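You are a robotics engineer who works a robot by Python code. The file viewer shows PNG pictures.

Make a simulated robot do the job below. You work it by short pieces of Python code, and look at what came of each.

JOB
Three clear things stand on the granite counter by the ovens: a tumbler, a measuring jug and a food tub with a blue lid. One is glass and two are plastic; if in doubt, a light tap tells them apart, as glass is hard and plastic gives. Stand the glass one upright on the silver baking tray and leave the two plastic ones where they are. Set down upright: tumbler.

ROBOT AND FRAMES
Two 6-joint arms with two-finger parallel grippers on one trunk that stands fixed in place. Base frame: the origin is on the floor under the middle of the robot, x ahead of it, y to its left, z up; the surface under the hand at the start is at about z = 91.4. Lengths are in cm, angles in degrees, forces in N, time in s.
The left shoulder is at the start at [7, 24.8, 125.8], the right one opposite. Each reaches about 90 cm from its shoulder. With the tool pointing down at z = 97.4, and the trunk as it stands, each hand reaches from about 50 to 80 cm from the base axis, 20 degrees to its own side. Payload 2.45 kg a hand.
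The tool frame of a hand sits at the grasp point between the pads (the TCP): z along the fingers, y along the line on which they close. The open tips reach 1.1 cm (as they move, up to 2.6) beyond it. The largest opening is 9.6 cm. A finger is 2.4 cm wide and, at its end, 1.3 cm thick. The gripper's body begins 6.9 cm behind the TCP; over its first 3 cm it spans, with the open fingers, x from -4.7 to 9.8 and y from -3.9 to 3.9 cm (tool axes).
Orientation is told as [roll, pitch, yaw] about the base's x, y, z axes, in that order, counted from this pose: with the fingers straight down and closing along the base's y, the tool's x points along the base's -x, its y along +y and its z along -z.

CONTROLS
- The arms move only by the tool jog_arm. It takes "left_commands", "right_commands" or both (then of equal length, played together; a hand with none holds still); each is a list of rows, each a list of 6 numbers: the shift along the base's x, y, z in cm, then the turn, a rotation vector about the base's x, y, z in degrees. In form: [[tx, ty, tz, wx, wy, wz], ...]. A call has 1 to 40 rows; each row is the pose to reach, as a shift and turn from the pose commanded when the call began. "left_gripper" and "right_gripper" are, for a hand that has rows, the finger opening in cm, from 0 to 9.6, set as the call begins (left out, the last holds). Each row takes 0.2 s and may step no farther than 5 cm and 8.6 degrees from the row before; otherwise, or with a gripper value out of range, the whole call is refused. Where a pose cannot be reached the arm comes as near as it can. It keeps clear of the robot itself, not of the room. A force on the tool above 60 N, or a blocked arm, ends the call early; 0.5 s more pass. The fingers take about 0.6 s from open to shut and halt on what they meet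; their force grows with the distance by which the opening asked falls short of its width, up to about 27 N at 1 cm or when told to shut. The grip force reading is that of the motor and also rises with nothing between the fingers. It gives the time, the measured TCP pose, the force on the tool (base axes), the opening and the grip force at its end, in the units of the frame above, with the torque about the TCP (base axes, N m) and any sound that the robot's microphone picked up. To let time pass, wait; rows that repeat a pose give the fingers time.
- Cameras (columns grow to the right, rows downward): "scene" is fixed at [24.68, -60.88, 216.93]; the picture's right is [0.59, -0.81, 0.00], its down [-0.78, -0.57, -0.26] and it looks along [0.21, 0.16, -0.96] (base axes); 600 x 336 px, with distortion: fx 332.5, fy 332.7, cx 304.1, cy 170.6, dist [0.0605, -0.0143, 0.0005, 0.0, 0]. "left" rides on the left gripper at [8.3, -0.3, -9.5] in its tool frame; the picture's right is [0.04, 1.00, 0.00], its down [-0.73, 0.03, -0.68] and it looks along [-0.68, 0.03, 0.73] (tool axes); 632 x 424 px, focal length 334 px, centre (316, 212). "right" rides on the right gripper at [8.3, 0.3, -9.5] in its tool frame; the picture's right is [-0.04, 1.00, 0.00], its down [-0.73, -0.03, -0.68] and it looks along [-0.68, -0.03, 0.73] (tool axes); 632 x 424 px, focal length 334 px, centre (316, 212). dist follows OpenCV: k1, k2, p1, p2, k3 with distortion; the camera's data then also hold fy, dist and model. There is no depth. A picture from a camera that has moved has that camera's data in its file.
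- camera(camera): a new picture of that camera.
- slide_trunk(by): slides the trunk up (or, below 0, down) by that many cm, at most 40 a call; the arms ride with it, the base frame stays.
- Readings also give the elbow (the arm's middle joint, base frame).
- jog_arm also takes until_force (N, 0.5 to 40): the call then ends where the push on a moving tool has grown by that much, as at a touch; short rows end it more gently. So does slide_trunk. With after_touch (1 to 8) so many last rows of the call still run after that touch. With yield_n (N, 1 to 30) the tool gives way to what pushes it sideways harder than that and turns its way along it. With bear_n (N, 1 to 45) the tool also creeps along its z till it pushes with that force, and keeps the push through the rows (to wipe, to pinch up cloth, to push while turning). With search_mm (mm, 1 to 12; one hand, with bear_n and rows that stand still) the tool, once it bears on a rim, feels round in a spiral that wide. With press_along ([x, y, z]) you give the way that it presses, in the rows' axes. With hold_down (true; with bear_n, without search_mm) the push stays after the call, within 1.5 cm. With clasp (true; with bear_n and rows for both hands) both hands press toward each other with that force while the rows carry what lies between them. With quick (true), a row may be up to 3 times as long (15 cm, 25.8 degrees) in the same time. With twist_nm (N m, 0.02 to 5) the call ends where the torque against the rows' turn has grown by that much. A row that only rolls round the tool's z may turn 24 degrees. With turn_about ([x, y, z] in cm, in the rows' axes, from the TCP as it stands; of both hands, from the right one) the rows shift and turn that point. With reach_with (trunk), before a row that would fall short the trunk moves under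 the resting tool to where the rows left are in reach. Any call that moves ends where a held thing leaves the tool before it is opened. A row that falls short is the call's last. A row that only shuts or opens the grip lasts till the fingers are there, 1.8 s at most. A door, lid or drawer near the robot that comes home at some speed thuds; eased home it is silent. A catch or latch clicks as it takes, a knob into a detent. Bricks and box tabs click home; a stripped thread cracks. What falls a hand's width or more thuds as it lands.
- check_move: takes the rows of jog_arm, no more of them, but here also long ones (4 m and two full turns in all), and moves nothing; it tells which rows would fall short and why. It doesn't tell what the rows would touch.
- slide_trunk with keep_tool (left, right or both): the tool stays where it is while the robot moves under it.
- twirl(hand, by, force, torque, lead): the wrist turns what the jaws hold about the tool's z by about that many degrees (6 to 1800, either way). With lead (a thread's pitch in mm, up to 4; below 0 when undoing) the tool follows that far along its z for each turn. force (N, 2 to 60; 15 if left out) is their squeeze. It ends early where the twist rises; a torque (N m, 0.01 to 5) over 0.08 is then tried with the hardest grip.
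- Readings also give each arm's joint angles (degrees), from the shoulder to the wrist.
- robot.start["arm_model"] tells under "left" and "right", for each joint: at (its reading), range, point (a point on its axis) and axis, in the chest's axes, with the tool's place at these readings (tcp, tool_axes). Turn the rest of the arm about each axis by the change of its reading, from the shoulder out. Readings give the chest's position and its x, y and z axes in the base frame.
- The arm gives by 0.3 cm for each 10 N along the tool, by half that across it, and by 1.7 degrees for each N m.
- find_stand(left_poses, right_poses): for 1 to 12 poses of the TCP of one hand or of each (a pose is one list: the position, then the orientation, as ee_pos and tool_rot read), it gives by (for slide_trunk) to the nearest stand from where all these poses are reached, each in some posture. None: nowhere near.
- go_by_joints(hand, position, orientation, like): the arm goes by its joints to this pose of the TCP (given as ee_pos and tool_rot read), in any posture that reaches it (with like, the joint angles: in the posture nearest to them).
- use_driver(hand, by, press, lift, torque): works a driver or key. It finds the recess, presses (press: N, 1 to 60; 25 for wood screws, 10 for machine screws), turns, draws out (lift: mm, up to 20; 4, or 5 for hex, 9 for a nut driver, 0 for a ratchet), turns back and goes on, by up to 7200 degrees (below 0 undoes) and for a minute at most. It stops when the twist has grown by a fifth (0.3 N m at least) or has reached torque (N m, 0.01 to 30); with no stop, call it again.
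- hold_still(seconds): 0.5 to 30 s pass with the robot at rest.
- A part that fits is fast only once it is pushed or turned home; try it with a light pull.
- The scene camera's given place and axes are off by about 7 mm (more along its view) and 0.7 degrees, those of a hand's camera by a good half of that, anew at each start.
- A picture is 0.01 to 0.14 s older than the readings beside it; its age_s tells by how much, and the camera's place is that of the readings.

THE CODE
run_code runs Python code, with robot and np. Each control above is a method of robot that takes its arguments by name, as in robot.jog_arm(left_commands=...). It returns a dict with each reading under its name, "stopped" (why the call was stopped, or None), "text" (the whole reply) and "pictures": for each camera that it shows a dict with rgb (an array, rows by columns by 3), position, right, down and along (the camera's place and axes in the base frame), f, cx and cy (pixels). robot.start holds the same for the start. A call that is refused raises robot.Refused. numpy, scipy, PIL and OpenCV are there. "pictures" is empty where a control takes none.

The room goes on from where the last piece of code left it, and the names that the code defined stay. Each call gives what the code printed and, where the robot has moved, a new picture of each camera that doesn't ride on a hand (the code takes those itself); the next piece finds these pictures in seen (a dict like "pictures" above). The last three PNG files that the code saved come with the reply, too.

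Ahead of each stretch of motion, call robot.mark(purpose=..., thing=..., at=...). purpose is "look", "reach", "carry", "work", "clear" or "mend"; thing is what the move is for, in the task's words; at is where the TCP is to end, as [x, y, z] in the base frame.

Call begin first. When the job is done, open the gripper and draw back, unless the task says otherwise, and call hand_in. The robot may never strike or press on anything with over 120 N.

Request:
begin()

```text
The code runs in /workdir/runs/start0.
t: 0.0
left_ee_pos: [56.34, 24.69, 114.64]
left_tool_rot: [0.0, 0.1, 0.0]
left_contact_force: [-0.5, -0.2, -0.1]
left_wrist_torque: [0.03, 0.01, -0.01]
left_opening: 9.61
left_finger_force: 0.1
left_joint angles: [144.7, 0.1, 0.0, 98.3, 0.0, -46.3, 0.0]
left_elbow: [31.21, 24.82, 154.73]
right_ee_pos: [40.59, -43.08, 114.75]
right_tool_rot: [0.1, 0.2, 0.0]
right_contact_force: [0.0, 0.4, 0.0]
right_wrist_torque: [0.0, 0.01, -0.01]
right_opening: 9.61
right_finger_force: 0.0
right_joint angles: [170.2, 49.9, 0.0, 122.0, -59.3, -61.3, 27.6]
right_elbow: [13.95, -53.55, 149.39]
trunk travel left (down, up): [-74.3, 9.7]
chest position: [0.41, -0.21, 125.75]
chest axes: [[1.0, 0.0002, -0.0032], [-0.0002, 1.0, 0.0012], [0.0032, -0.0012, 1.0]]
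at 0 s; pictures: scene
```

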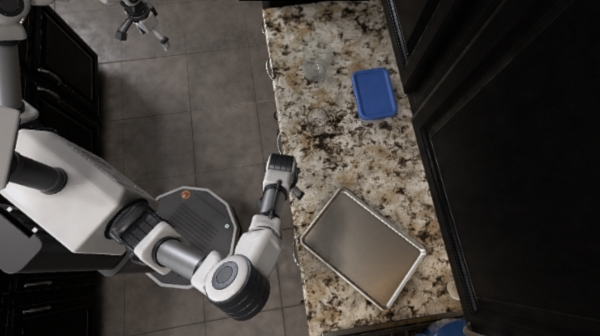

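```python
from PIL import Image
import cv2
print(robot.start.keys())
print({k:v for k,v in robot.start['pictures']['scene'].items() if k!='rgb'})
sc=robot.start['pictures']['scene']
def save(p,name,box=None,s=1):
    im=Image.fromarray(p['rgb'] if isinstance(p,dict) else p)
    if box: im=im.crop(box)
    im=im.resize((int(im.width*s),int(im.height*s)),Image.LANCZOS)
    im.save(name)
save(sc,'sc.png',(240,0,480,336),4)
L=robot.camera(camera='left'); R=robot.camera(camera='right')
print(L.keys())
save(L['pictures']['left'],'l.png',s=2); save(R['pictures']['right'],'r.png',s=2)
for p in (L['pictures']['left'],R['pictures']['right']): print({k:v for k,v in p.items() if k!='rgb'})
print(robot.start['arm_model'])
```

```text
dict_keys(['stopped', 'text', 't', 'left_ee_pos', 'left_tool_rot', 'left_contact_force', 'left_wrist_torque', 'left_opening', 'left_finger_force', 'left_joint angles', 'left_elbow', 'right_ee_pos', 'right_tool_rot', 'right_contact_force', 'right_wrist_torque', 'right_opening', 'right_finger_force', 'right_joint angles', 'right_elbow', 'trunk travel left (down, up)', 'chest position', 'chest axes', 'pictures', 'arm_model'])
{'position': array([ 24.68, -60.88, 216.93]), 'right': array([ 0.5898, -0.8076,  0.    ]), 'down': array([-0.779 , -0.5689, -0.2637]), 'along': array([ 0.213 ,  0.1555, -0.9646]), 'f': 332.5, 'cx': 304.1, 'cy': 170.6, 'fy': 332.7, 'dist': array([ 0.0605, -0.0143,  0.0005,  0.    ,  0.    ]), 'model': 'radial', 'age_s': 0.101}
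dict_keys(['stopped', 'text', 'taken', 'pictures'])
{'position': array([ 48.09,  24.42, 124.18]), 'right': array([-4.060e-02,  9.992e-01,  8.000e-04]), 'down': array([0.7346, 0.0293, 0.6778]), 'along': array([ 0.6772,  0.0282, -0.7353]), 'f': 333.9, 'cx': 316.0, 'cy': 212.0, 'age_s': 0.109}
{'position': array([ 32.49, -42.73, 124.27]), 'right': array([0.0397, 0.9992, 0.0013]), 'down': array([ 0.7364, -0.0302,  0.6758]), 'along': array([ 0.6753, -0.026 , -0.737 ]), 'f': 333.9, 'cx': 316.0, 'cy': 212.0, 'age_s': 0.11}
{'left': {'at': [144.69, 0.05, 0.0, 98.25, -0.03, -46.31, -0.01], 'range': [[-66.0, 170.0], [-23.0, 147.0], [0.0, 0.0], [2.0, 144.0], [-164.0, 164.0], [-115.0, 115.0], [-172.0, 172.0]], 'point': [[6.59, 17.75, 0.02], [6.6, 24.98, 0.02], [13.08, 25.0, 9.24], [30.75, 25.05, 28.97], [40.12, 25.04, 24.38], [55.5, 25.02, 9.84], [55.53, 25.01, 4.34]], 'axis': [[0.0, -1.0, 0.0012], [-0.8179, 0.0007, 0.5754], [0.0, 0.0, 0.0], [-0.0005, 1.0, -0.002], [-0.7268, 0.001, 0.6868], [0.0001, -1.0, 0.0015], [-0.0055, 0.0015, 1.0]], 'slides': [False, False, False, False, False, False, False], 'tcp': [55.61, 24.99, -10.81], 'tool_axes': [[-1.0, 0.0, -0.0055], [0.0, 1.0, -0.0015], [0.0055, -0.0015, -1.0]]}, 'right': {'at': [170.22, 49.89, 0.0, 122.02, -59.33, -61.3, 27.56], 'range': [[-66.0, 170.0], [-23.0, 147.0], [0.0, 0.0], [2.0, 144.0], [-164.0, 164.0], [-115.0, 115.0], [-172.0, 172.0]], 'point': [[6.59, -17.44, 0.07], [6.59, -24.67, 0.08], [7.81, -33.28, 7.25], [13.69, -53.38, 23.47], [23.35, -51.36, 20.1], [39.83, -42.79, 9.97], [39.85, -42.8, 4.47]], 'axis': [[0.0, -1.0, 0.0012], [0.986, -0.0002, -0.1667], [0.0, 0.0, 0.0], [0.1275, 0.6452, 0.7533], [0.7791, 0.4049, -0.4787], [0.4629, -0.8864, 0.0037], [0.0033, -0.0025, -1.0]], 'slides': [False, False, False, False, False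, False, False], 'tcp': [39.9, -42.84, -10.69], 'tool_axes': [[-1.0, -0.0003, -0.0033], [-0.0003, 1.0, -0.0025], [0.0033, -0.0025, -1.0]]}}
at 0 s; pictures: sc.png, l.png, r.png
```

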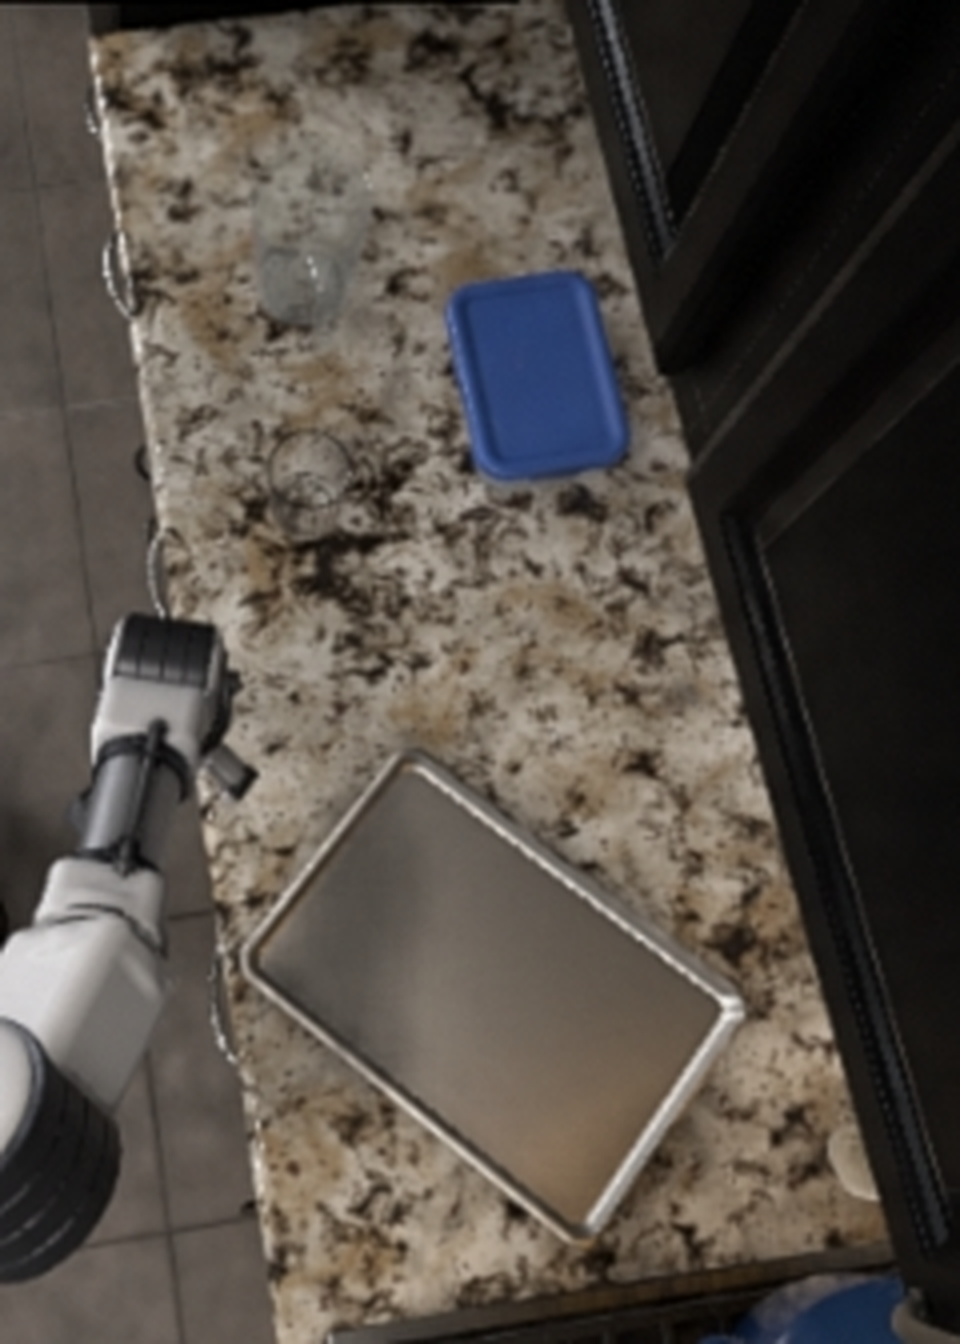

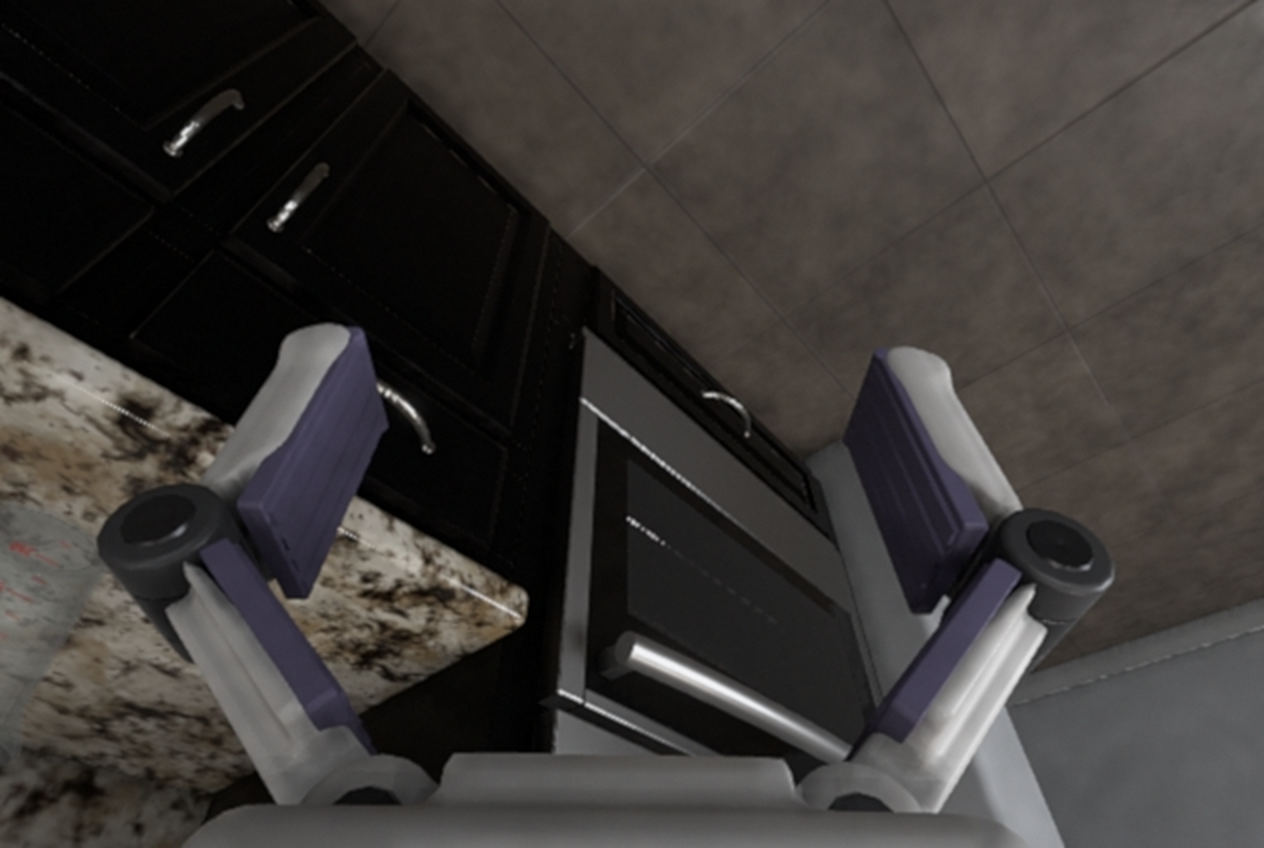

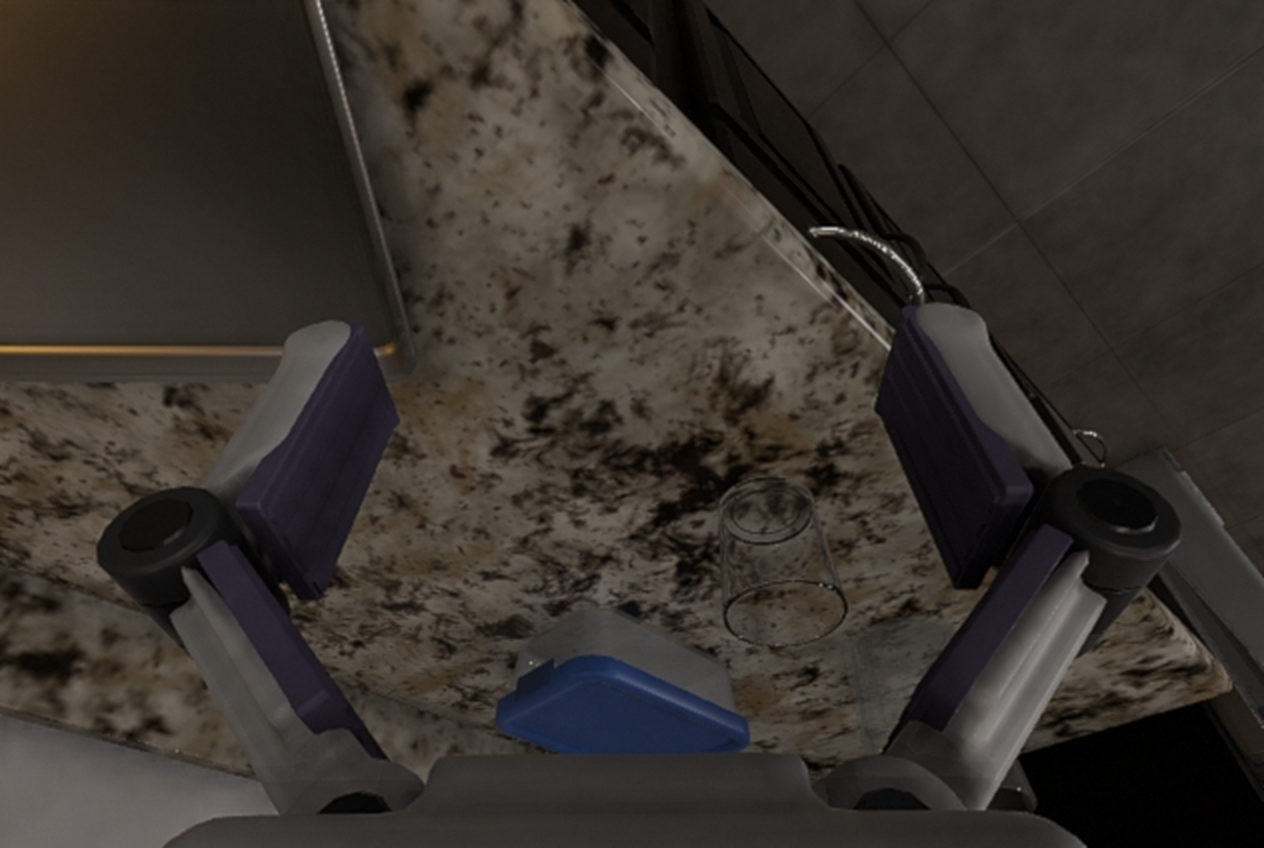

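```python
def ray(p,u,v):
    if 'dist' in p:
        K=np.array([[p['f'],0,p['cx']],[0,p.get('fy',p['f']),p['cy']],[0,0,1.]])
        x,y=cv2.undistortPoints(np.array([[[u,v]]],float),K,np.array(p['dist'],float))[0,0]
    else:
        x,y=(u-p['cx'])/p['f'],(v-p['cy'])/p['f']
    d=p['along']+x*p['right']+y*p['down']
    return p['position'],d/np.linalg.norm(d)
def onz(p,u,v,z):
    o,d=ray(p,u,v); return o+d*(z-o[2])/d[2]
def proj(p,X):
    X=np.atleast_2d(X)-p['position']
    z=X@p['along']; x=X@p['right']/z; y=X@p['down']/z
    if 'dist' in p:
        k1,k2,p1,p2,k3=p['dist']; r2=x*x+y*y; g=1+k1*r2+k2*r2**2+k3*r2**3
        x,y=x*g+2*p1*x*y+p2*(r2+2*x*x), y*g+p1*(r2+2*y*y)+2*p2*x*y
    return np.c_[p['f']*x+p['cx'],p.get('fy',p['f'])*y+p['cy']]
def tri(*rays):
    A=np.zeros((3,3));b=np.zeros(3)
    for o,d in rays:
        M=np.eye(3)-np.outer(d,d);A+=M;b+=M@o
    X=np.linalg.solve(A,b)
    return X,[np.linalg.norm(np.cross(X-o,d)) for o,d in rays]
r0=R['pictures']['right']; l0=L['pictures']['left']
def bright(a,g=0.7): return (255*(a/255.)**g).astype(np.uint8)
save(bright(r0['rgb']),'r.png',(330,210,490,370),6)
save(sc,'sc.png',(285,25,365,145),10)
S=lambda u,v:(240+u/4-.5,v/4-.5)
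for n,(u,v) in dict(t1=(412,750),t2=(745,1005),t3=(582,1243),t4=(243,965)).items(): print(n,onz(sc,*S(u,v),93.5))
print('tumbler base',onz(sc,*S(308,505),91.4),onz(r0,767/2,513/2,91.4))
print('rim',tri(ray(sc,*S(310,468)),ray(r0,785/2,613/2)))
print('jug',onz(sc,*S(300,285),91.4))
print('tub',onz(sc,*S(540,375),99))
for uv in [(95,40),(170,600),(270,1300)]: print('edge',onz(sc,*S(*uv),91.4))
for uv in [(570,30),(690,480),(880,1200)]: print('upper cab z137',onz(sc,*S(*uv),137))
```

```text
t1 [ 55.32236093 -56.54756412  93.5       ]
t2 [ 53.61917105 -93.5848576   93.5       ]
t3 [ 28.36477703 -92.36665304  93.5       ]
t4 [ 29.81352342 -55.40732591  93.5       ]
tumbler base [ 70.60229976 -33.58342777  91.4       ] [ 72.21167947 -33.98885396  91.4       ]
rim (array([ 70.12897165, -34.13128764, 101.32970732]), [np.float64(0.4050807715927911), np.float64(0.40508077159277994)])
jug [ 90.43357406 -18.32912828  91.4       ]
tub [ 92.19715734 -45.60873068  99.        ]
edge [101.59593247  17.75695926  91.4       ]
edge [ 54.23903952 -28.40496056  91.4       ]
edge [  8.74338089 -73.75868305  91.4       ]
upper cab z137 [ 94.04455009 -37.50787325 137.        ]
upper cab z137 [ 69.8029992  -62.42731565 137.        ]
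upper cab z137 [ 38.75513682 -93.20075208 137.        ]
at 0 s; pictures: r.png, sc.png
```

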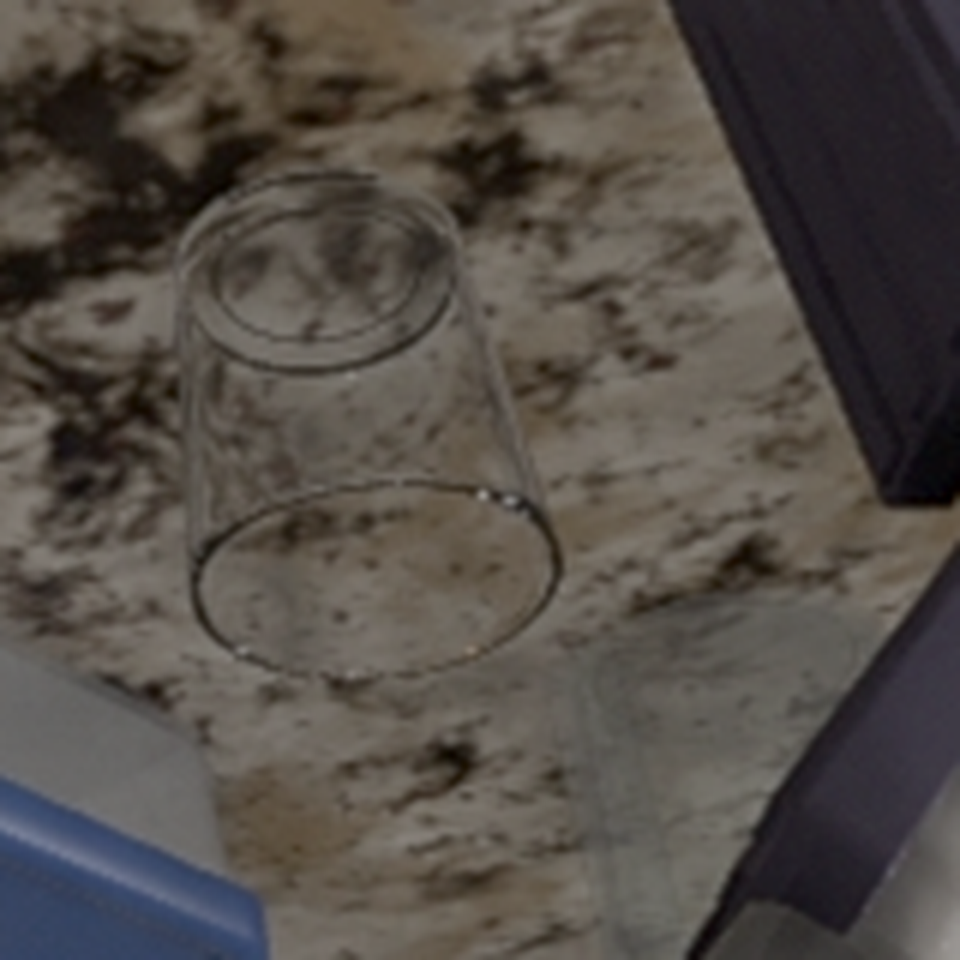

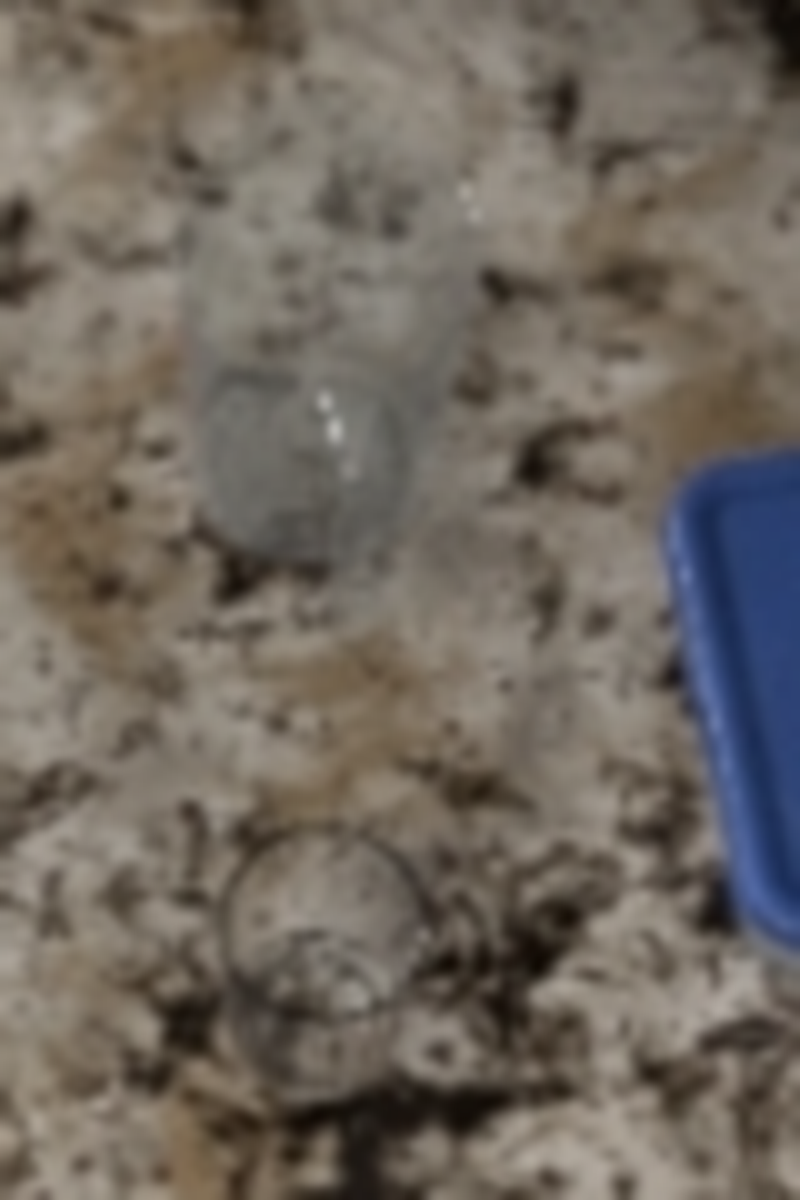

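```python
from scipy.optimize import least_squares
from scipy.spatial.transform import Rotation as Rot
def circ(P):
    P=np.array(P)[:,:2]; A=np.c_[2*P,np.ones(len(P))]; s=np.linalg.lstsq(A,(P**2).sum(1),rcond=None)[0]
    r=np.sqrt(s[2]+s[0]**2+s[1]**2); return s[:2].round(2),round(r,2),np.std(np.linalg.norm(P-s[:2],axis=1)).round(3)
C=lambda u,v:(330+u/6-.5,210+v/6-.5)
rim=[(197,580),(207,553),(300,495),(400,482),(485,495),(530,517),(560,565),(540,605),(470,653),(345,677),(243,655),(210,620)]
base=[(182,255),(230,198),(320,173),(380,180),(450,225)]
inn=[(455,280),(400,345),(310,372),(230,355),(195,320)]
C2=lambda u,v:(285+u/10-.5,25+v/10-.5)
rim2=[(222,930),(250,860),(320,826),(400,860),(430,920),(400,990),(330,1020),(255,995)]
for z in (99,100,101,102,103):
    print(z,circ([onz(r0,*C(*q),z) for q in rim]),circ([onz(sc,*C2(*q),z) for q in rim2]))
for z in (91.4,92,93): print(z,circ([onz(r0,*C(*q),z) for q in base]),circ([onz(r0,*C(*q),z) for q in inn]))
# common points
print('tray corner',onz(r0,408/2,360/2,93.5),tri(ray(r0,408/2,362/2),ray(sc,*S(412,752))))
print('edge r0',onz(r0,600/2,65/2,91.4),onz(r0,880/2,335/2,91.4))
print('counter corner',onz(l0,525/2,612/2,91.4),onz(sc,*S(92,37),91.4),onz(r0,1230/2,685/2,91.4))
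```

```text
99 (array([ 73.95, -33.79]), np.float64(4.13), np.float64(0.069)) (array([ 70.93, -33.26]), np.float64(3.98), np.float64(0.051))
100 (array([ 72.31, -34.15]), np.float64(3.97), np.float64(0.066)) (array([ 70.54, -33.49]), np.float64(3.95), np.float64(0.05))
101 (array([ 70.67, -34.5 ]), np.float64(3.8), np.float64(0.063)) (array([ 70.15, -33.73]), np.float64(3.92), np.float64(0.05))
102 (array([ 69.03, -34.86]), np.float64(3.64), np.float64(0.061)) (array([ 69.76, -33.96]), np.float64(3.88), np.float64(0.05))
103 (array([ 67.39, -35.21]), np.float64(3.48), np.float64(0.058)) (array([ 69.37, -34.2 ]), np.float64(3.85), np.float64(0.049))
91.4 (array([ 71.59, -34.27]), np.float64(3.45), np.float64(0.045)) (array([ 72.53, -34.04]), np.float64(3.34), np.float64(0.042))
92 (array([ 70.88, -34.43]), np.float64(3.39), np.float64(0.044)) (array([ 71.8, -34.2]), np.float64(3.28), np.float64(0.041))
93 (array([ 69.69, -34.68]), np.float64(3.28), np.float64(0.042)) (array([ 70.58, -34.46]), np.float64(3.18), np.float64(0.04))
tray corner [ 55.17460842 -56.47201223  93.5       ] (array([ 55.24302186, -56.58227412,  93.4829006 ]), [np.float64(0.10443151349885907), np.float64(0.10443151349887944)])
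edge r0 [ 40.78004351 -44.45197227  91.4       ] [ 56.02758665 -28.84779557  91.4       ]
counter corner [101.68943315  16.97751292  91.4       ] [101.70518372  18.26180329  91.4       ] [102.07951249  16.98520619  91.4       ]
at 0 s; pictures: none, as the robot has not moved
```

```python
R0=np.diag([-1.,1,-1])
def RR(rpy): return Rot.from_euler('xyz',rpy,degrees=True)
def toolz(rpy): return RR(rpy).as_matrix()@R0[:,2]
def row(p0,r0_,p,rpy): return list(np.array(p)-p0)+list((RR(rpy)*RR(r0_).inv()).as_rotvec(degrees=True))
st=robot.start
p0=np.array(st['right_ee_pos']); q0=np.array(st['right_tool_rot'])
for tilt in (0,15,25):
    g=[0,-tilt,-10]; t=[0,-tilt,-50]
    G=np.array([70.9,-34.3,97.8]); T=np.array([42,-73.5,98])
    rows=[row(p0,q0,G-10*toolz(g),g),row(p0,q0,G,g),row(p0,q0,G+[0,0,8],g),row(p0,q0,T+[0,0,8],t),row(p0,q0,T,t),row(p0,q0,T-12*toolz(t),t)]
    print(tilt,robot.check_move(right_commands=[[float(x) for x in r] for r in rows])['text'])
```

```text
0 every row is in reach
15 right hand would fall short: row 4, 5, 6 (row 4: joint 1 at its end (1 is at the shoulder); short by 6.1 cm and 5.0 degrees; the last pose is in reach with the trunk moved by -40.0 cm; with reach_with the robot looks for a place from which the rows are in reach)
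25 right hand would fall short: row 4, 5, 6 (row 4: joint 1 at its end (1 is at the shoulder); short by 10.2 cm and 8.0 degrees; no clear posture reaches the last pose from here; it does with the tool turned by [-17.0, 21.0, -13.0] degrees about the base axes; with reach_with the robot looks for a place from which the rows are in reach)
at 0 s; pictures: scene
```

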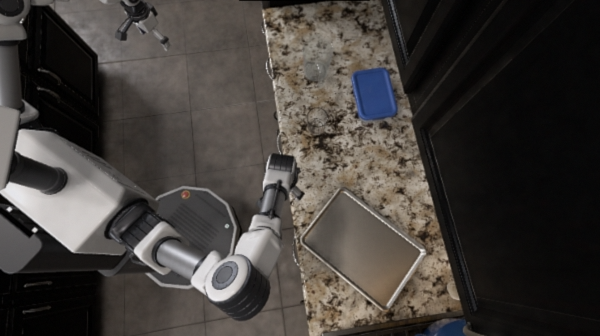

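```python
from scipy.interpolate import CubicSpline, PchipInterpolator
cmd={'p':p0.copy(),'q':q0.copy()}
def path(ways,vmax=3.2,wmax=5.5,n=None):
    P=[np.zeros(6)]+[np.array(row(cmd['p'],cmd['q'],p,q)) for p,q in ways]
    P=np.array(P)
    d=np.maximum(np.linalg.norm(np.diff(P[:,:3],axis=0),axis=1)/vmax,np.linalg.norm(np.diff(P[:,3:],axis=0),axis=1)/wmax)
    s=np.r_[0,np.cumsum(d)]
    f=PchipInterpolator(s,P,axis=0)
    n=n or max(3,int(np.ceil(s[-1]*1.35)))
    u=np.linspace(0,1,n+1)[1:]
    e=0.25*u+0.75*(u*u*(3-2*u))
    return [[float(x) for x in r] for r in f(e*s[-1])]
def show(r):
    print(r['stopped'],r['t'],{k:r[k] for k in r if k.startswith('right_')}, r.get('chest position'))
def go(ways,grip=None,vmax=3.2,wmax=5.5,n=None,**kw):
    rows=path(ways,vmax,wmax,n)
    if grip is not None: kw['right_gripper']=grip
    r=robot.jog_arm(right_commands=rows,**kw)
    cmd['p']=np.array(ways[-1][0],float);cmd['q']=np.array(ways[-1][1],float)
    print(r['text']); return r
g=[0,0,-8]
G=np.array([70.9,-34.3,97.8]); T=np.array([42,-73.5,98])
for yaw in (-8,-25,-40):
    t=[0,0,yaw]
    rows=[row(p0,q0,G+[0,0,9],g),row(p0,q0,G,g),row(p0,q0,G+[0,0,8],g),row(p0,q0,T+[0,0,8],t),row(p0,q0,T,t),row(p0,q0,T+[0,0,13],t)]
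    print(yaw,robot.check_move(right_commands=[[float(x) for x in r] for r in rows])['text'])
W=[([62,-36.8,110.5],[0,0,-6]),([70.4,-34.3,106.5],g)]
c=robot.check_move(right_commands=path(W))['text'];print(c)
if 'every row' in c:
    robot.mark(purpose='reach',thing='glass tumbler',at=[70.9,-34.3,97.8])
    r=go(W)
    r1=robot.camera(camera='right')['pictures']['right']
    save(bright(r1['rgb']),'r.png',s=2)
```

```text
-8 every row is in reach
-25 every row is in reach
-40 every row is in reach
every row is in reach
t: 4.0
left_ee_pos: [56.38, 24.83, 114.65]
left_tool_rot: [0.0, 0.1, 0.0]
left_contact_force: [-0.8, 0.3, 0.1]
left_wrist_torque: [-0.01, -0.01, 0.01]
left_opening: 9.61
left_finger_force: 0.0
left_joint angles: [145.0, 0.0, 0.0, 98.6, 0.0, -46.2, 0.1]
left_elbow: [31.12, 24.63, 155.03]
right_ee_pos: [70.19, -34.24, 106.51]
right_tool_rot: [-0.2, -0.2, -7.9]
right_contact_force: [0.3, -0.2, 0.3]
right_wrist_torque: [-0.01, 0.0, 0.03]
right_opening: 9.61
right_finger_force: 0.1
right_joint angles: [117.8, 9.3, 0.0, 57.5, -5.3, -59.7, 2.4]
right_elbow: [41.05, -30.97, 140.16]
right joints allow a turn about the tool's z of: [170.0, -170.0]
trunk travel left (down, up): [-74.3, 9.7]
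chest position: [0.5, 0.05, 125.95]
chest axes: [[1.0, 0.0, -0.0046], [0.0, 1.0, 0.0004], [0.0046, -0.0004, 1.0]]
at 4 s; pictures: scene, r.png
```

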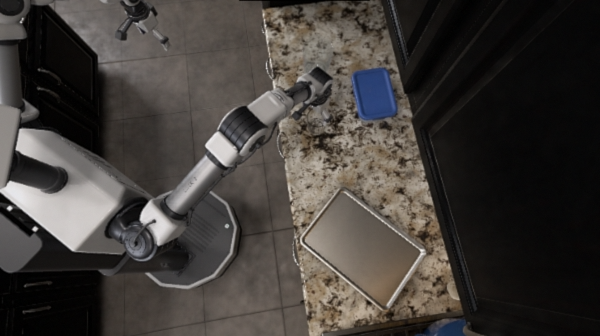

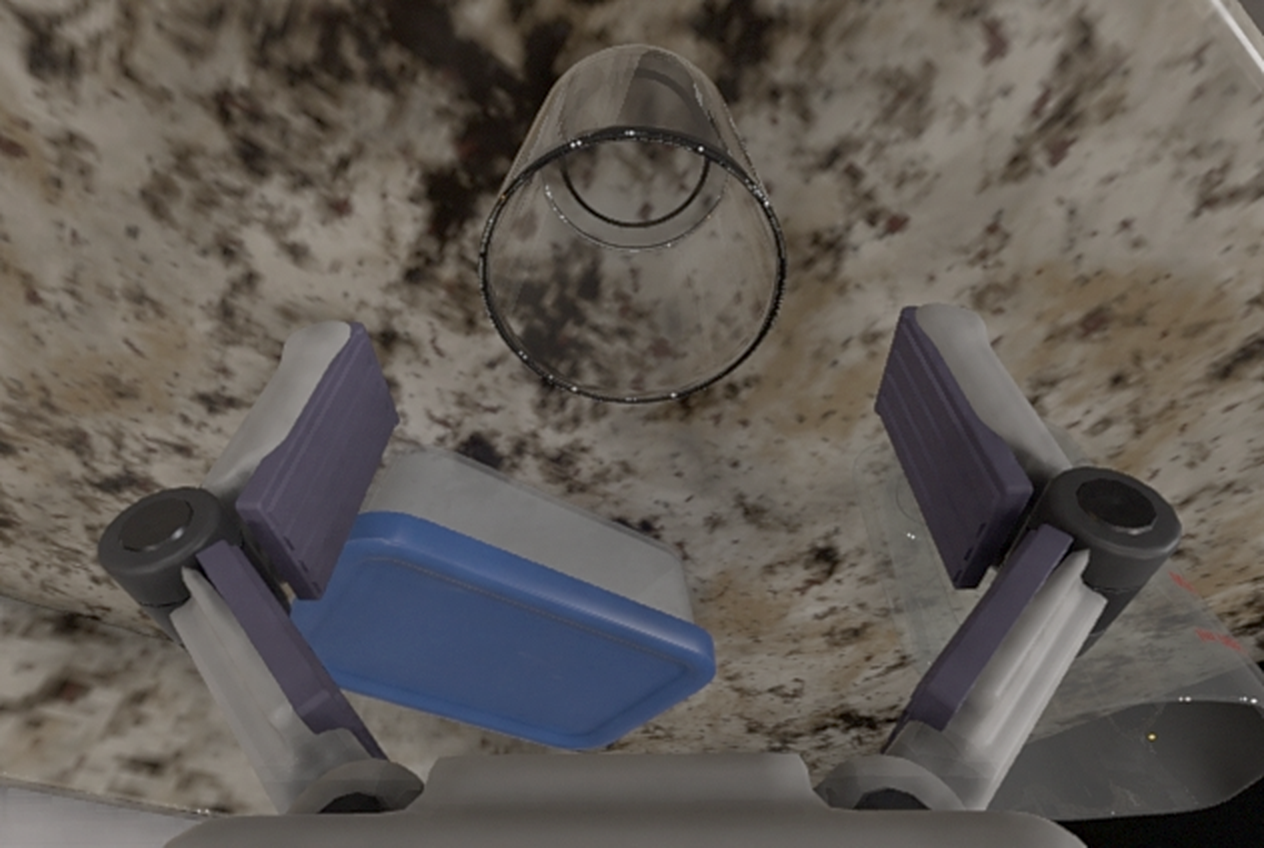

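```python
H=lambda u,v:(u/2-.25,v/2-.25)
rim1=[(480,270),(492,213),(530,165),(575,139),(632,127),(700,139),(750,178),(778,222),(787,265),(775,315),(735,367),(680,397),(635,404),(570,391),(520,358),(490,315)]
base1=[(560,80),(590,56),(640,44),(685,57),(715,85)]
for z in (100.5,101,101.5):
    print(z,circ([onz(r1,*H(*q),z) for q in rim1]),circ([onz(r0,*C(*q),z) for q in rim]))
print(circ([onz(r1,*H(*q),91.6) for q in base1]))
# finger tips in the picture vs expected
Rm=RR(r['right_tool_rot']).as_matrix()@R0; P=np.array(r['right_ee_pos'])
for s in (-1,1):
    for x in (1.2,-1.2): print(s,x,2*proj(r1,P+Rm@np.array([x,s*4.8,1.1])))
```

```text
100.5 (array([ 71.32, -34.34]), np.float64(4.04), np.float64(0.041)) (array([ 71.49, -34.32]), np.float64(3.88), np.float64(0.065))
101 (array([ 71.03, -34.29]), np.float64(3.91), np.float64(0.039)) (array([ 70.67, -34.5 ]), np.float64(3.8), np.float64(0.063))
101.5 (array([ 70.73, -34.23]), np.float64(3.78), np.float64(0.038)) (array([ 69.85, -34.68]), np.float64(3.72), np.float64(0.062))
(array([ 71.22, -34.25]), np.float64(3.52), np.float64(0.008))
-1 1.2 [[370.15053801 325.99056679]]
-1 -1.2 [[404.70374393 419.62128512]]
1 1.2 [[882.37998636 307.97886042]]
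1 -1.2 [[858.03573032 405.51455994]]
at 4 s; pictures: none, as the robot has not moved
```

```python
robot.mark(purpose='reach',thing='glass tumbler',at=[71.1,-34.4,98.2])
r=go([([71.2,-34.42,102.5],g),([71.3,-34.45,98.2],g)],vmax=1.8,until_force=8)
if r['stopped'] is None:
    r=robot.jog_arm(right_commands=[[0]*6],right_gripper=6.6); print(r['text'])
r2=robot.camera(camera='right')['pictures']['right']
save(bright(r2['rgb']),'r.png',s=2)
```

```text
t: 7.8
left_ee_pos: [56.38, 24.82, 114.65]
left_tool_rot: [0.0, 0.1, 0.0]
left_contact_force: [1.0, 0.1, 0.4]
left_wrist_torque: [0.01, 0.0, -0.01]
left_opening: 9.61
left_finger_force: 0.1
left_joint angles: [145.0, 0.0, 0.0, 98.6, -0.1, -46.2, 0.1]
left_elbow: [31.12, 24.63, 155.03]
right_ee_pos: [71.37, -34.36, 98.36]
right_tool_rot: [-0.2, -0.2, -8.0]
right_contact_force: [-0.6, -0.1, 0.1]
right_wrist_torque: [0.02, -0.03, 0.02]
right_opening: 9.61
right_finger_force: 0.1
right_joint angles: [107.3, 9.1, 0.0, 50.6, -3.5, -56.2, 1.3]
right_elbow: [43.33, -30.74, 134.04]
right joints allow a turn about the tool's z of: [170.0, -170.0]
trunk travel left (down, up): [-74.3, 9.7]
chest position: [0.51, 0.05, 125.95]
chest axes: [[1.0, 0.0, -0.0047], [0.0, 1.0, 0.0004], [0.0047, -0.0004, 1.0]]
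t: 8.7
left_ee_pos: [56.36, 24.81, 114.66]
left_tool_rot: [0.0, 0.1, 0.0]
left_contact_force: [0.1, -0.4, -0.3]
left_mean force: [-0.1, 0.29, -0.07]
left_wrist_torque: [-0.04, 0.02, 0.02]
left_opening: 9.61
left_finger_force: 0.0
left_joint angles: [144.9, 0.0, 0.0, 98.6, -0.1, -46.2, 0.1]
left_elbow: [31.12, 24.63, 155.03]
right_ee_pos: [71.32, -34.49, 98.41]
right_tool_rot: [-0.2, -0.2, -8.0]
right_contact_force: [0.3, -2.5, 3.3]
right_mean force: [0.32, -0.98, 1.68]
right_wrist_torque: [0.01, 0.03, 0.0]
right_opening: 7.68
right_finger_force: 26.6
right_joint angles: [107.2, 9.1, 0.0, 50.3, -3.4, -56.4, 1.2]
right_elbow: [43.4, -30.64, 133.7]
right joints allow a turn about the tool's z of: [170.0, -170.0]
trunk travel left (down, up): [-74.3, 9.7]
chest position: [0.48, 0.04, 125.96]
chest axes: [[1.0, -0.0001, -0.0044], [0.0001, 1.0, 0.0005], [0.0044, -0.0005, 1.0]]
at 9 s; pictures: scene, r.png
```

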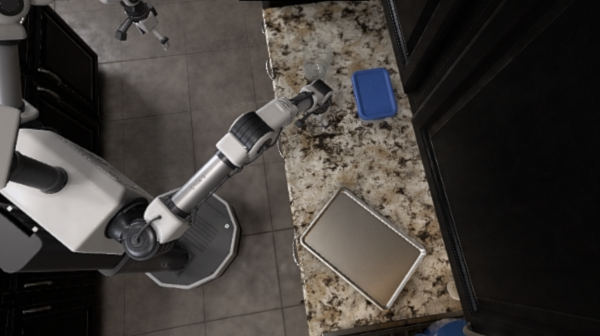

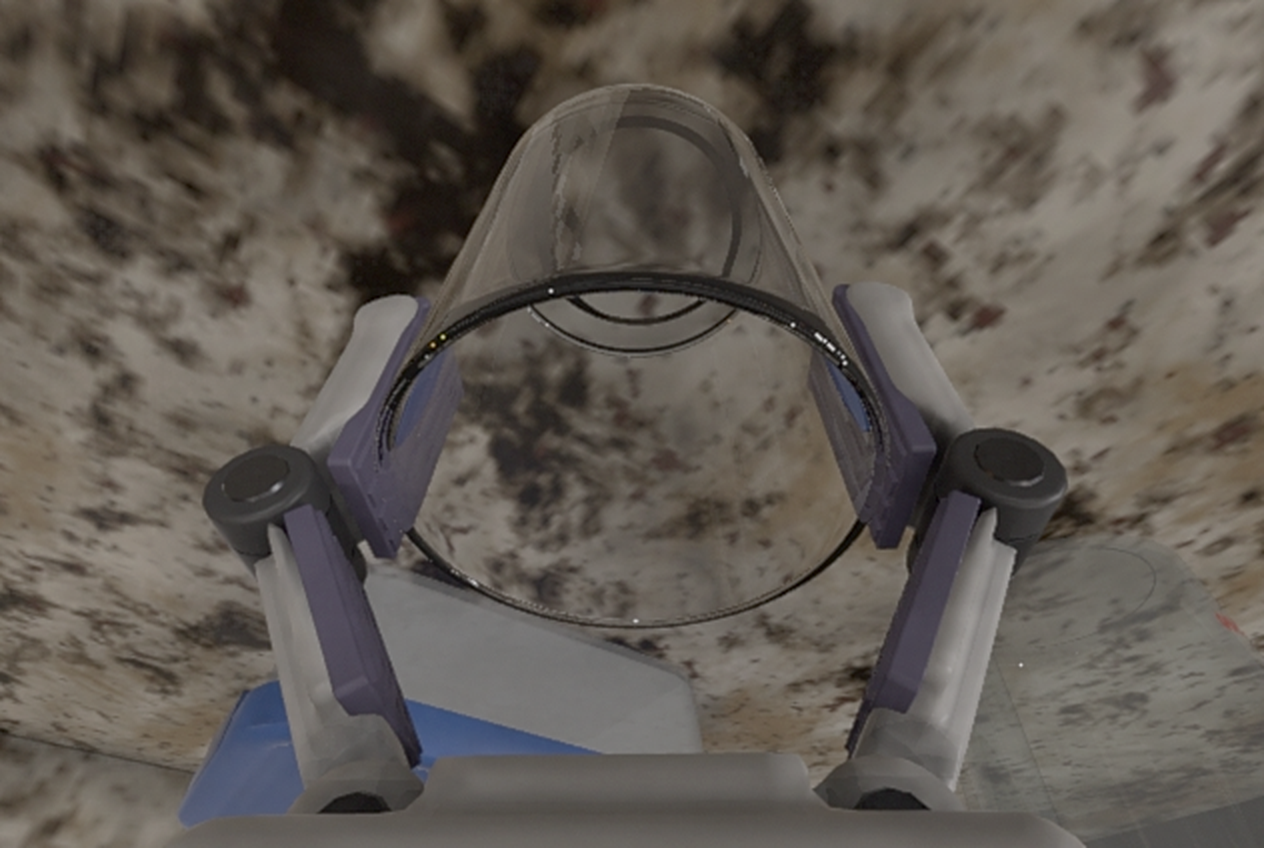

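```python
t=[0,0,-30]
W=[([70.6,-35.3,104.5],[0,0,-8.5]),([58,-53,106.5],[0,0,-19]),([43.5,-71.8,105],[0,0,-29]),([42.2,-73.8,100.5],t)]
rows=path(W,vmax=2.8);print(len(rows));print(np.round(rows,1)[:,:3])
c=robot.check_move(right_commands=rows)['text'];print(c)
if 'every row' in c:
    robot.mark(purpose='carry',thing='glass tumbler',at=[42.2,-73.8,98.5])
    r=go(W,vmax=2.8)
    r3=robot.camera(camera='right')['pictures']['right']
    save(bright(r3['rgb']),'r.png',s=2)
```

```text
28
[[ -0.   -0.    0.8]
 [ -0.1  -0.1   2.1]
 [ -0.2  -0.2   3.6]
 [ -0.4  -0.5   5.2]
 [ -0.7  -0.8   6.2]
 [ -1.1  -1.4   6.6]
 [ -1.8  -2.4   7. ]
 [ -2.9  -3.9   7.3]
 [ -4.3  -5.9   7.6]
 [ -6.   -8.3   7.9]
 [ -7.9 -11.    8.1]
 [ -9.8 -13.7   8.2]
 [-11.7 -16.4   8.3]
 [-13.5 -18.8   8.3]
 [-15.3 -21.2   8.3]
 [-17.2 -23.6   8.2]
 [-19.1 -26.    8.1]
 [-20.9 -28.4   8. ]
 [-22.7 -30.5   7.9]
 [-24.2 -32.5   7.7]
 [-25.5 -34.2   7.4]
 [-26.6 -35.7   7.2]
 [-27.4 -36.8   6.9]
 [-28.  -37.7   6.6]
 [-28.4 -38.3   5.5]
 [-28.8 -38.8   4.1]
 [-29.  -39.1   3. ]
 [-29.1 -39.3   2.3]]
every row is in reach
t: 14.7
left_ee_pos: [56.32, 24.64, 114.62]
left_tool_rot: [0.0, 0.1, 0.0]
left_contact_force: [0.3, 1.2, -0.2]
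left_wrist_torque: [0.02, 0.0, 0.0]
left_opening: 9.61
left_finger_force: 0.1
left_joint angles: [144.7, 0.3, 0.0, 98.3, -0.3, -46.3, 0.0]
left_elbow: [31.33, 24.88, 154.57]
right_ee_pos: [42.09, -74.2, 100.51]
right_tool_rot: [-0.1, 0.3, -30.0]
right_contact_force: [-0.6, 0.0, -1.7]
right_wrist_torque: [0.01, 0.0, 0.0]
right_opening: 7.65
right_finger_force: 26.9
right_joint angles: [145.5, 71.7, 0.0, 69.0, -60.6, -64.1, 7.8]
right_elbow: [16.23, -60.58, 133.95]
right joints allow a turn about the tool's z of: [160.0, -180.0]
trunk travel left (down, up): [-74.3, 9.7]
chest position: [0.41, -0.27, 125.78]
chest axes: [[1.0, 0.0, -0.0036], [0.0, 1.0, 0.0025], [0.0036, -0.0025, 1.0]]
at 15 s; pictures: scene, r.png
```

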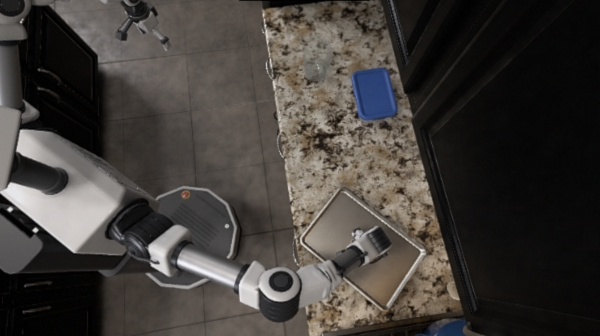

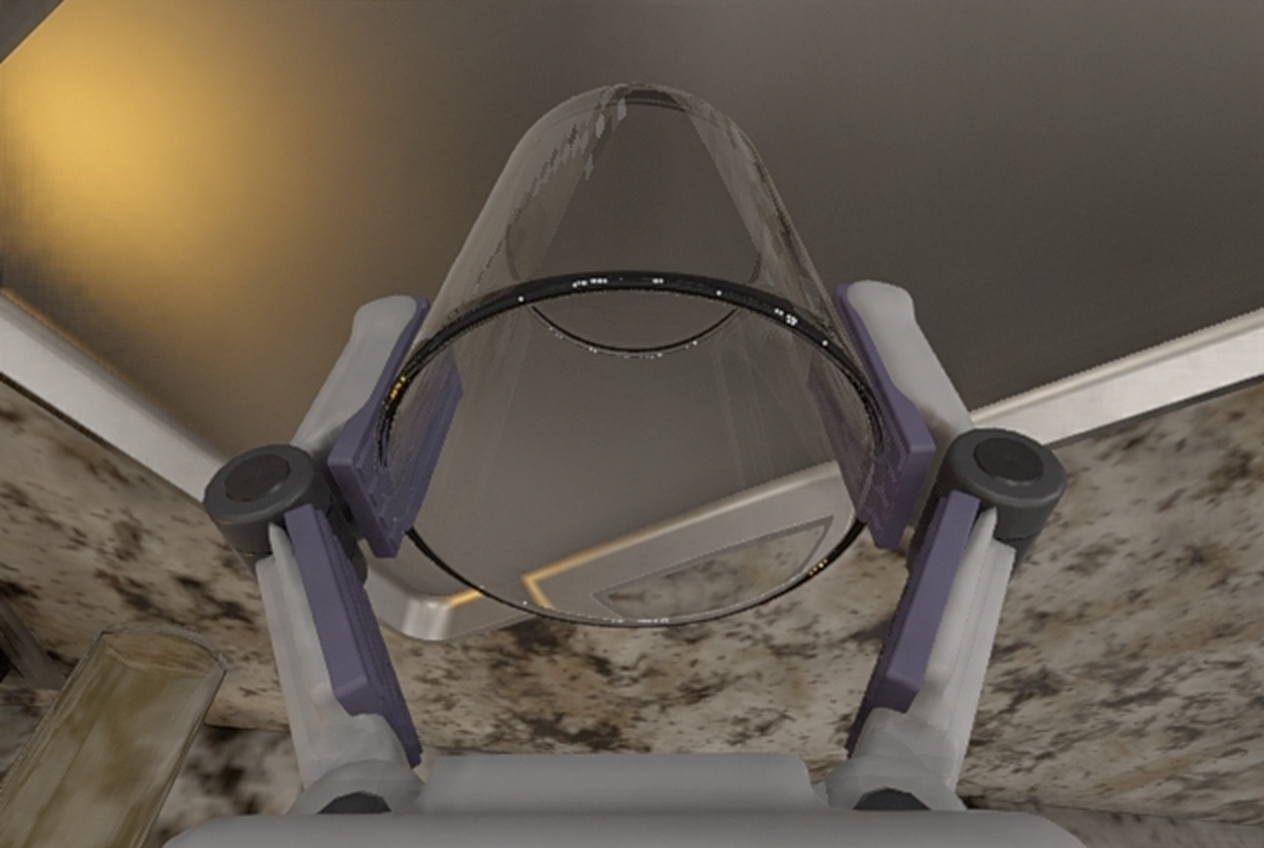

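```python
robot.mark(purpose='carry',thing='glass tumbler',at=[42.1,-74.2,98.4])
zs=[-.45,-.9,-1.3,-1.6,-1.85,-2.05,-2.25,-2.45,-2.65]
r=robot.jog_arm(right_commands=[[0,0,z,0,0,0] for z in zs],until_force=3.5); print(r['stopped']); print(r['text'])
r4=robot.camera(camera='right')['pictures']['right']
save(bright(r4['rgb']),'r.png',s=2)
```

```text
stopped in row 7 (right hand): the force on the tool changed by as much as was asked; the commanded pose now lies on the row's line, as far along as the tool got
t: 16.5
left_ee_pos: [56.31, 24.64, 114.62]
left_tool_rot: [0.0, 0.1, 0.0]
left_contact_force: [0.2, 0.5, 0.6]
left_wrist_torque: [0.01, 0.0, -0.01]
left_opening: 9.61
left_finger_force: 0.2
left_joint angles: [144.7, 0.2, 0.0, 98.3, -0.2, -46.3, 0.0]
left_elbow: [31.33, 24.88, 154.57]
right_ee_pos: [42.23, -74.19, 98.77]
right_tool_rot: [-0.1, 0.3, -30.0]
right_contact_force: [0.0, 0.0, -1.5]
right_wrist_torque: [-0.02, 0.0, -0.03]
right_opening: 7.65
right_finger_force: 27.3
right_joint angles: [141.3, 70.7, 0.0, 68.6, -57.7, -60.8, 6.8]
right_elbow: [17.05, -59.99, 133.3]
right joints allow a turn about the tool's z of: [160.0, -180.0]
trunk travel left (down, up): [-74.3, 9.7]
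chest position: [0.4, -0.26, 125.78]
chest axes: [[1.0, 0.0, -0.0035], [0.0, 1.0, 0.0024], [0.0035, -0.0024, 1.0]]
stopped in row 7 (right hand): the force on the tool changed by as much as was asked; the commanded pose now lies on the row's line, as far along as the tool got
at 16 s; pictures: scene, r.png
```

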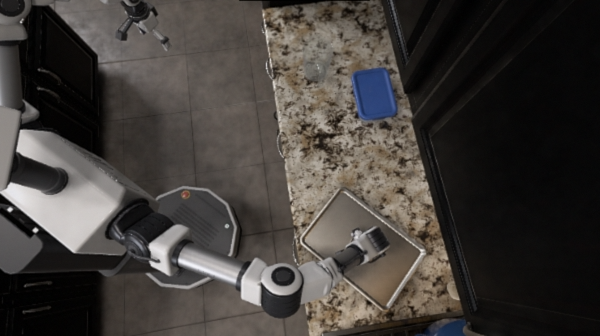

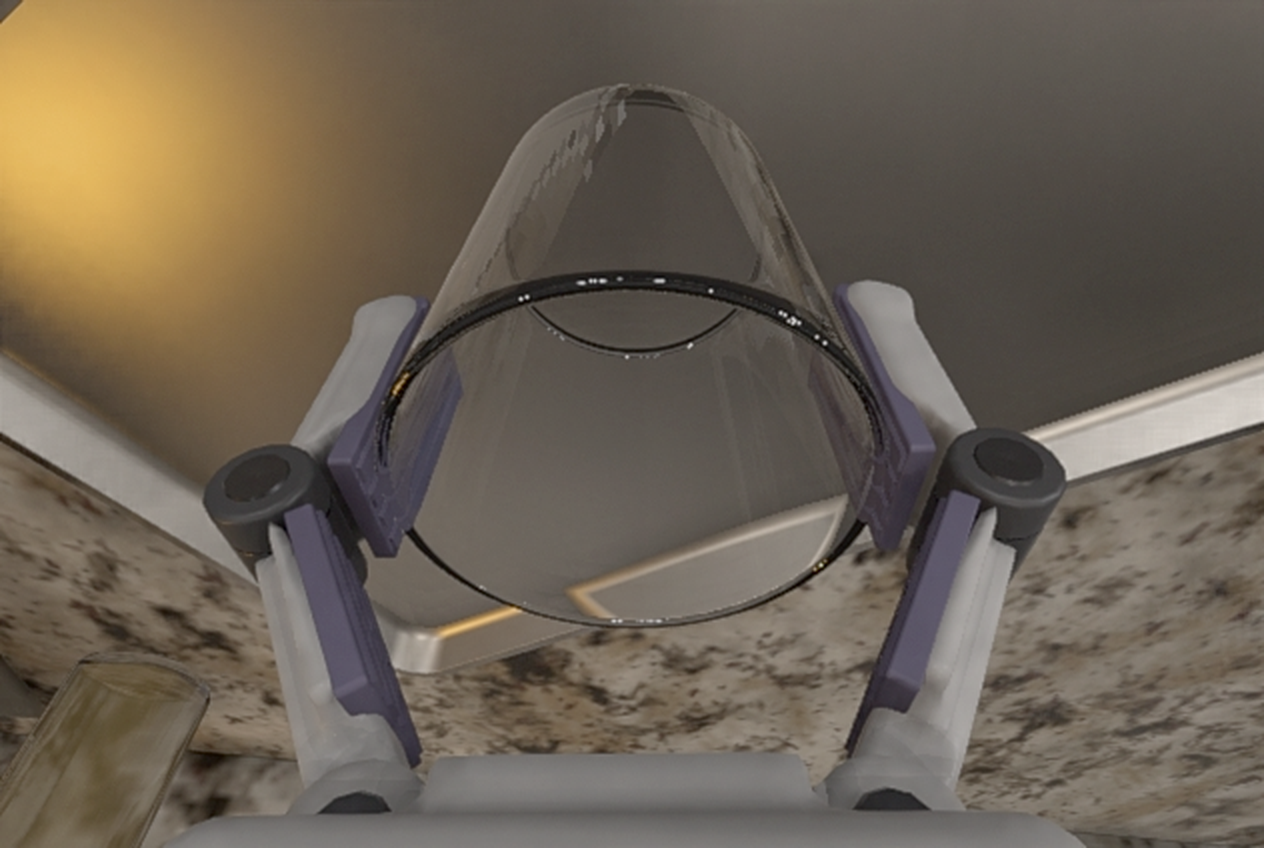

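```python
r=robot.jog_arm(right_commands=[[0,0,-.15,0,0,0]]); show(r)
if r['right_contact_force'][2]>-0.8:
    robot.mark(purpose='clear',thing='glass tumbler',at=[38,-67,113])
    r=robot.jog_arm(right_commands=[[0]*6],right_gripper=9.6); show(r)
    cmd['p']=np.array(r['right_ee_pos']);cmd['q']=np.array(t,float)
    p=cmd['p']
    W=[(p+[0,0,6.5],t),(p+[-1,1.5,11],t),([38,-66,114],t)]
    c=robot.check_move(right_commands=path(W))['text'];print(c)
    if 'every row' not in c:
        W=[(p+[0,0,6.5],t),(p+[0,0,13],t)]
    r=go(W,vmax=2.5)
r5=robot.camera(camera='right')['pictures']['right']
save(bright(r5['rgb']),'r.png',s=2)
s5=robot.camera(camera='scene')['pictures']['scene']
save(s5,'sc.png',(240,0,480,336),4)
```

```text
None 16.9 {'right_ee_pos': [42.24, -73.92, 98.8], 'right_tool_rot': [-0.2, 0.2, -30.0], 'right_contact_force': [-0.6, -0.4, 2.6], 'right_wrist_torque': [-0.08, -0.06, -0.02], 'right_opening': 7.65, 'right_finger_force': 26.8, 'right_joint angles': [141.1, 70.6, 0.0, 68.7, -57.7, -60.5, 7.0], 'right_elbow': [17.05, -59.99, 133.3]} [0.37, -0.22, 125.79]
None 18.5 {'right_ee_pos': [42.19, -73.9, 98.77], 'right_tool_rot': [-0.2, 0.4, -30.0], 'right_contact_force': [-1.3, -0.4, 0.3], 'right_mean force': [-0.09, 0.27, -0.06], 'right_wrist_torque': [0.0, -0.01, -0.02], 'right_opening': 9.62, 'right_finger_force': 0.2, 'right_joint angles': [141.5, 70.7, 0.0, 69.1, -58.1, -60.8, 7.3], 'right_elbow': [16.98, -60.12, 133.69]} [0.38, -0.22, 125.78]
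right hand would fall short: row 6, 7, 8, 9 (row 6: joint 1 at its end (1 is at the shoulder); short by 2.2 cm and 0.0 degrees; no clear posture reaches the last pose from here; it does with the tool turned by [7.0, 13.0, 0.0] degrees about the base axes; with reach_with the robot looks for a place from which the rows are in reach)
t: 20.6
left_ee_pos: [56.3, 24.67, 114.62]
left_tool_rot: [0.0, 0.1, 0.0]
left_contact_force: [0.7, -0.5, 0.3]
left_wrist_torque: [0.03, 0.02, -0.04]
left_opening: 9.61
left_finger_force: 0.1
left_joint angles: [144.6, 0.2, 0.0, 98.2, -0.2, -46.4, 0.0]
left_elbow: [31.33, 24.88, 154.57]
right_ee_pos: [42.14, -73.86, 111.97]
right_tool_rot: [-0.1, 0.3, -30.0]
right_contact_force: [0.0, 0.5, 1.0]
right_wrist_torque: [0.03, 0.04, 0.0]
right_opening: 9.62
right_finger_force: 0.0
right_joint angles: [162.0, 70.3, 0.0, 68.7, -65.5, -80.2, 9.7]
right_elbow: [14.0, -60.1, 136.91]
right joints allow a turn about the tool's z of: [160.0, -180.0]
trunk travel left (down, up): [-74.3, 9.7]
chest position: [0.39, -0.21, 125.78]
chest axes: [[1.0, 0.0, -0.0032], [0.0, 1.0, 0.002], [0.0032, -0.002, 1.0]]
at 21 s; pictures: scene, r.png, sc.png
```

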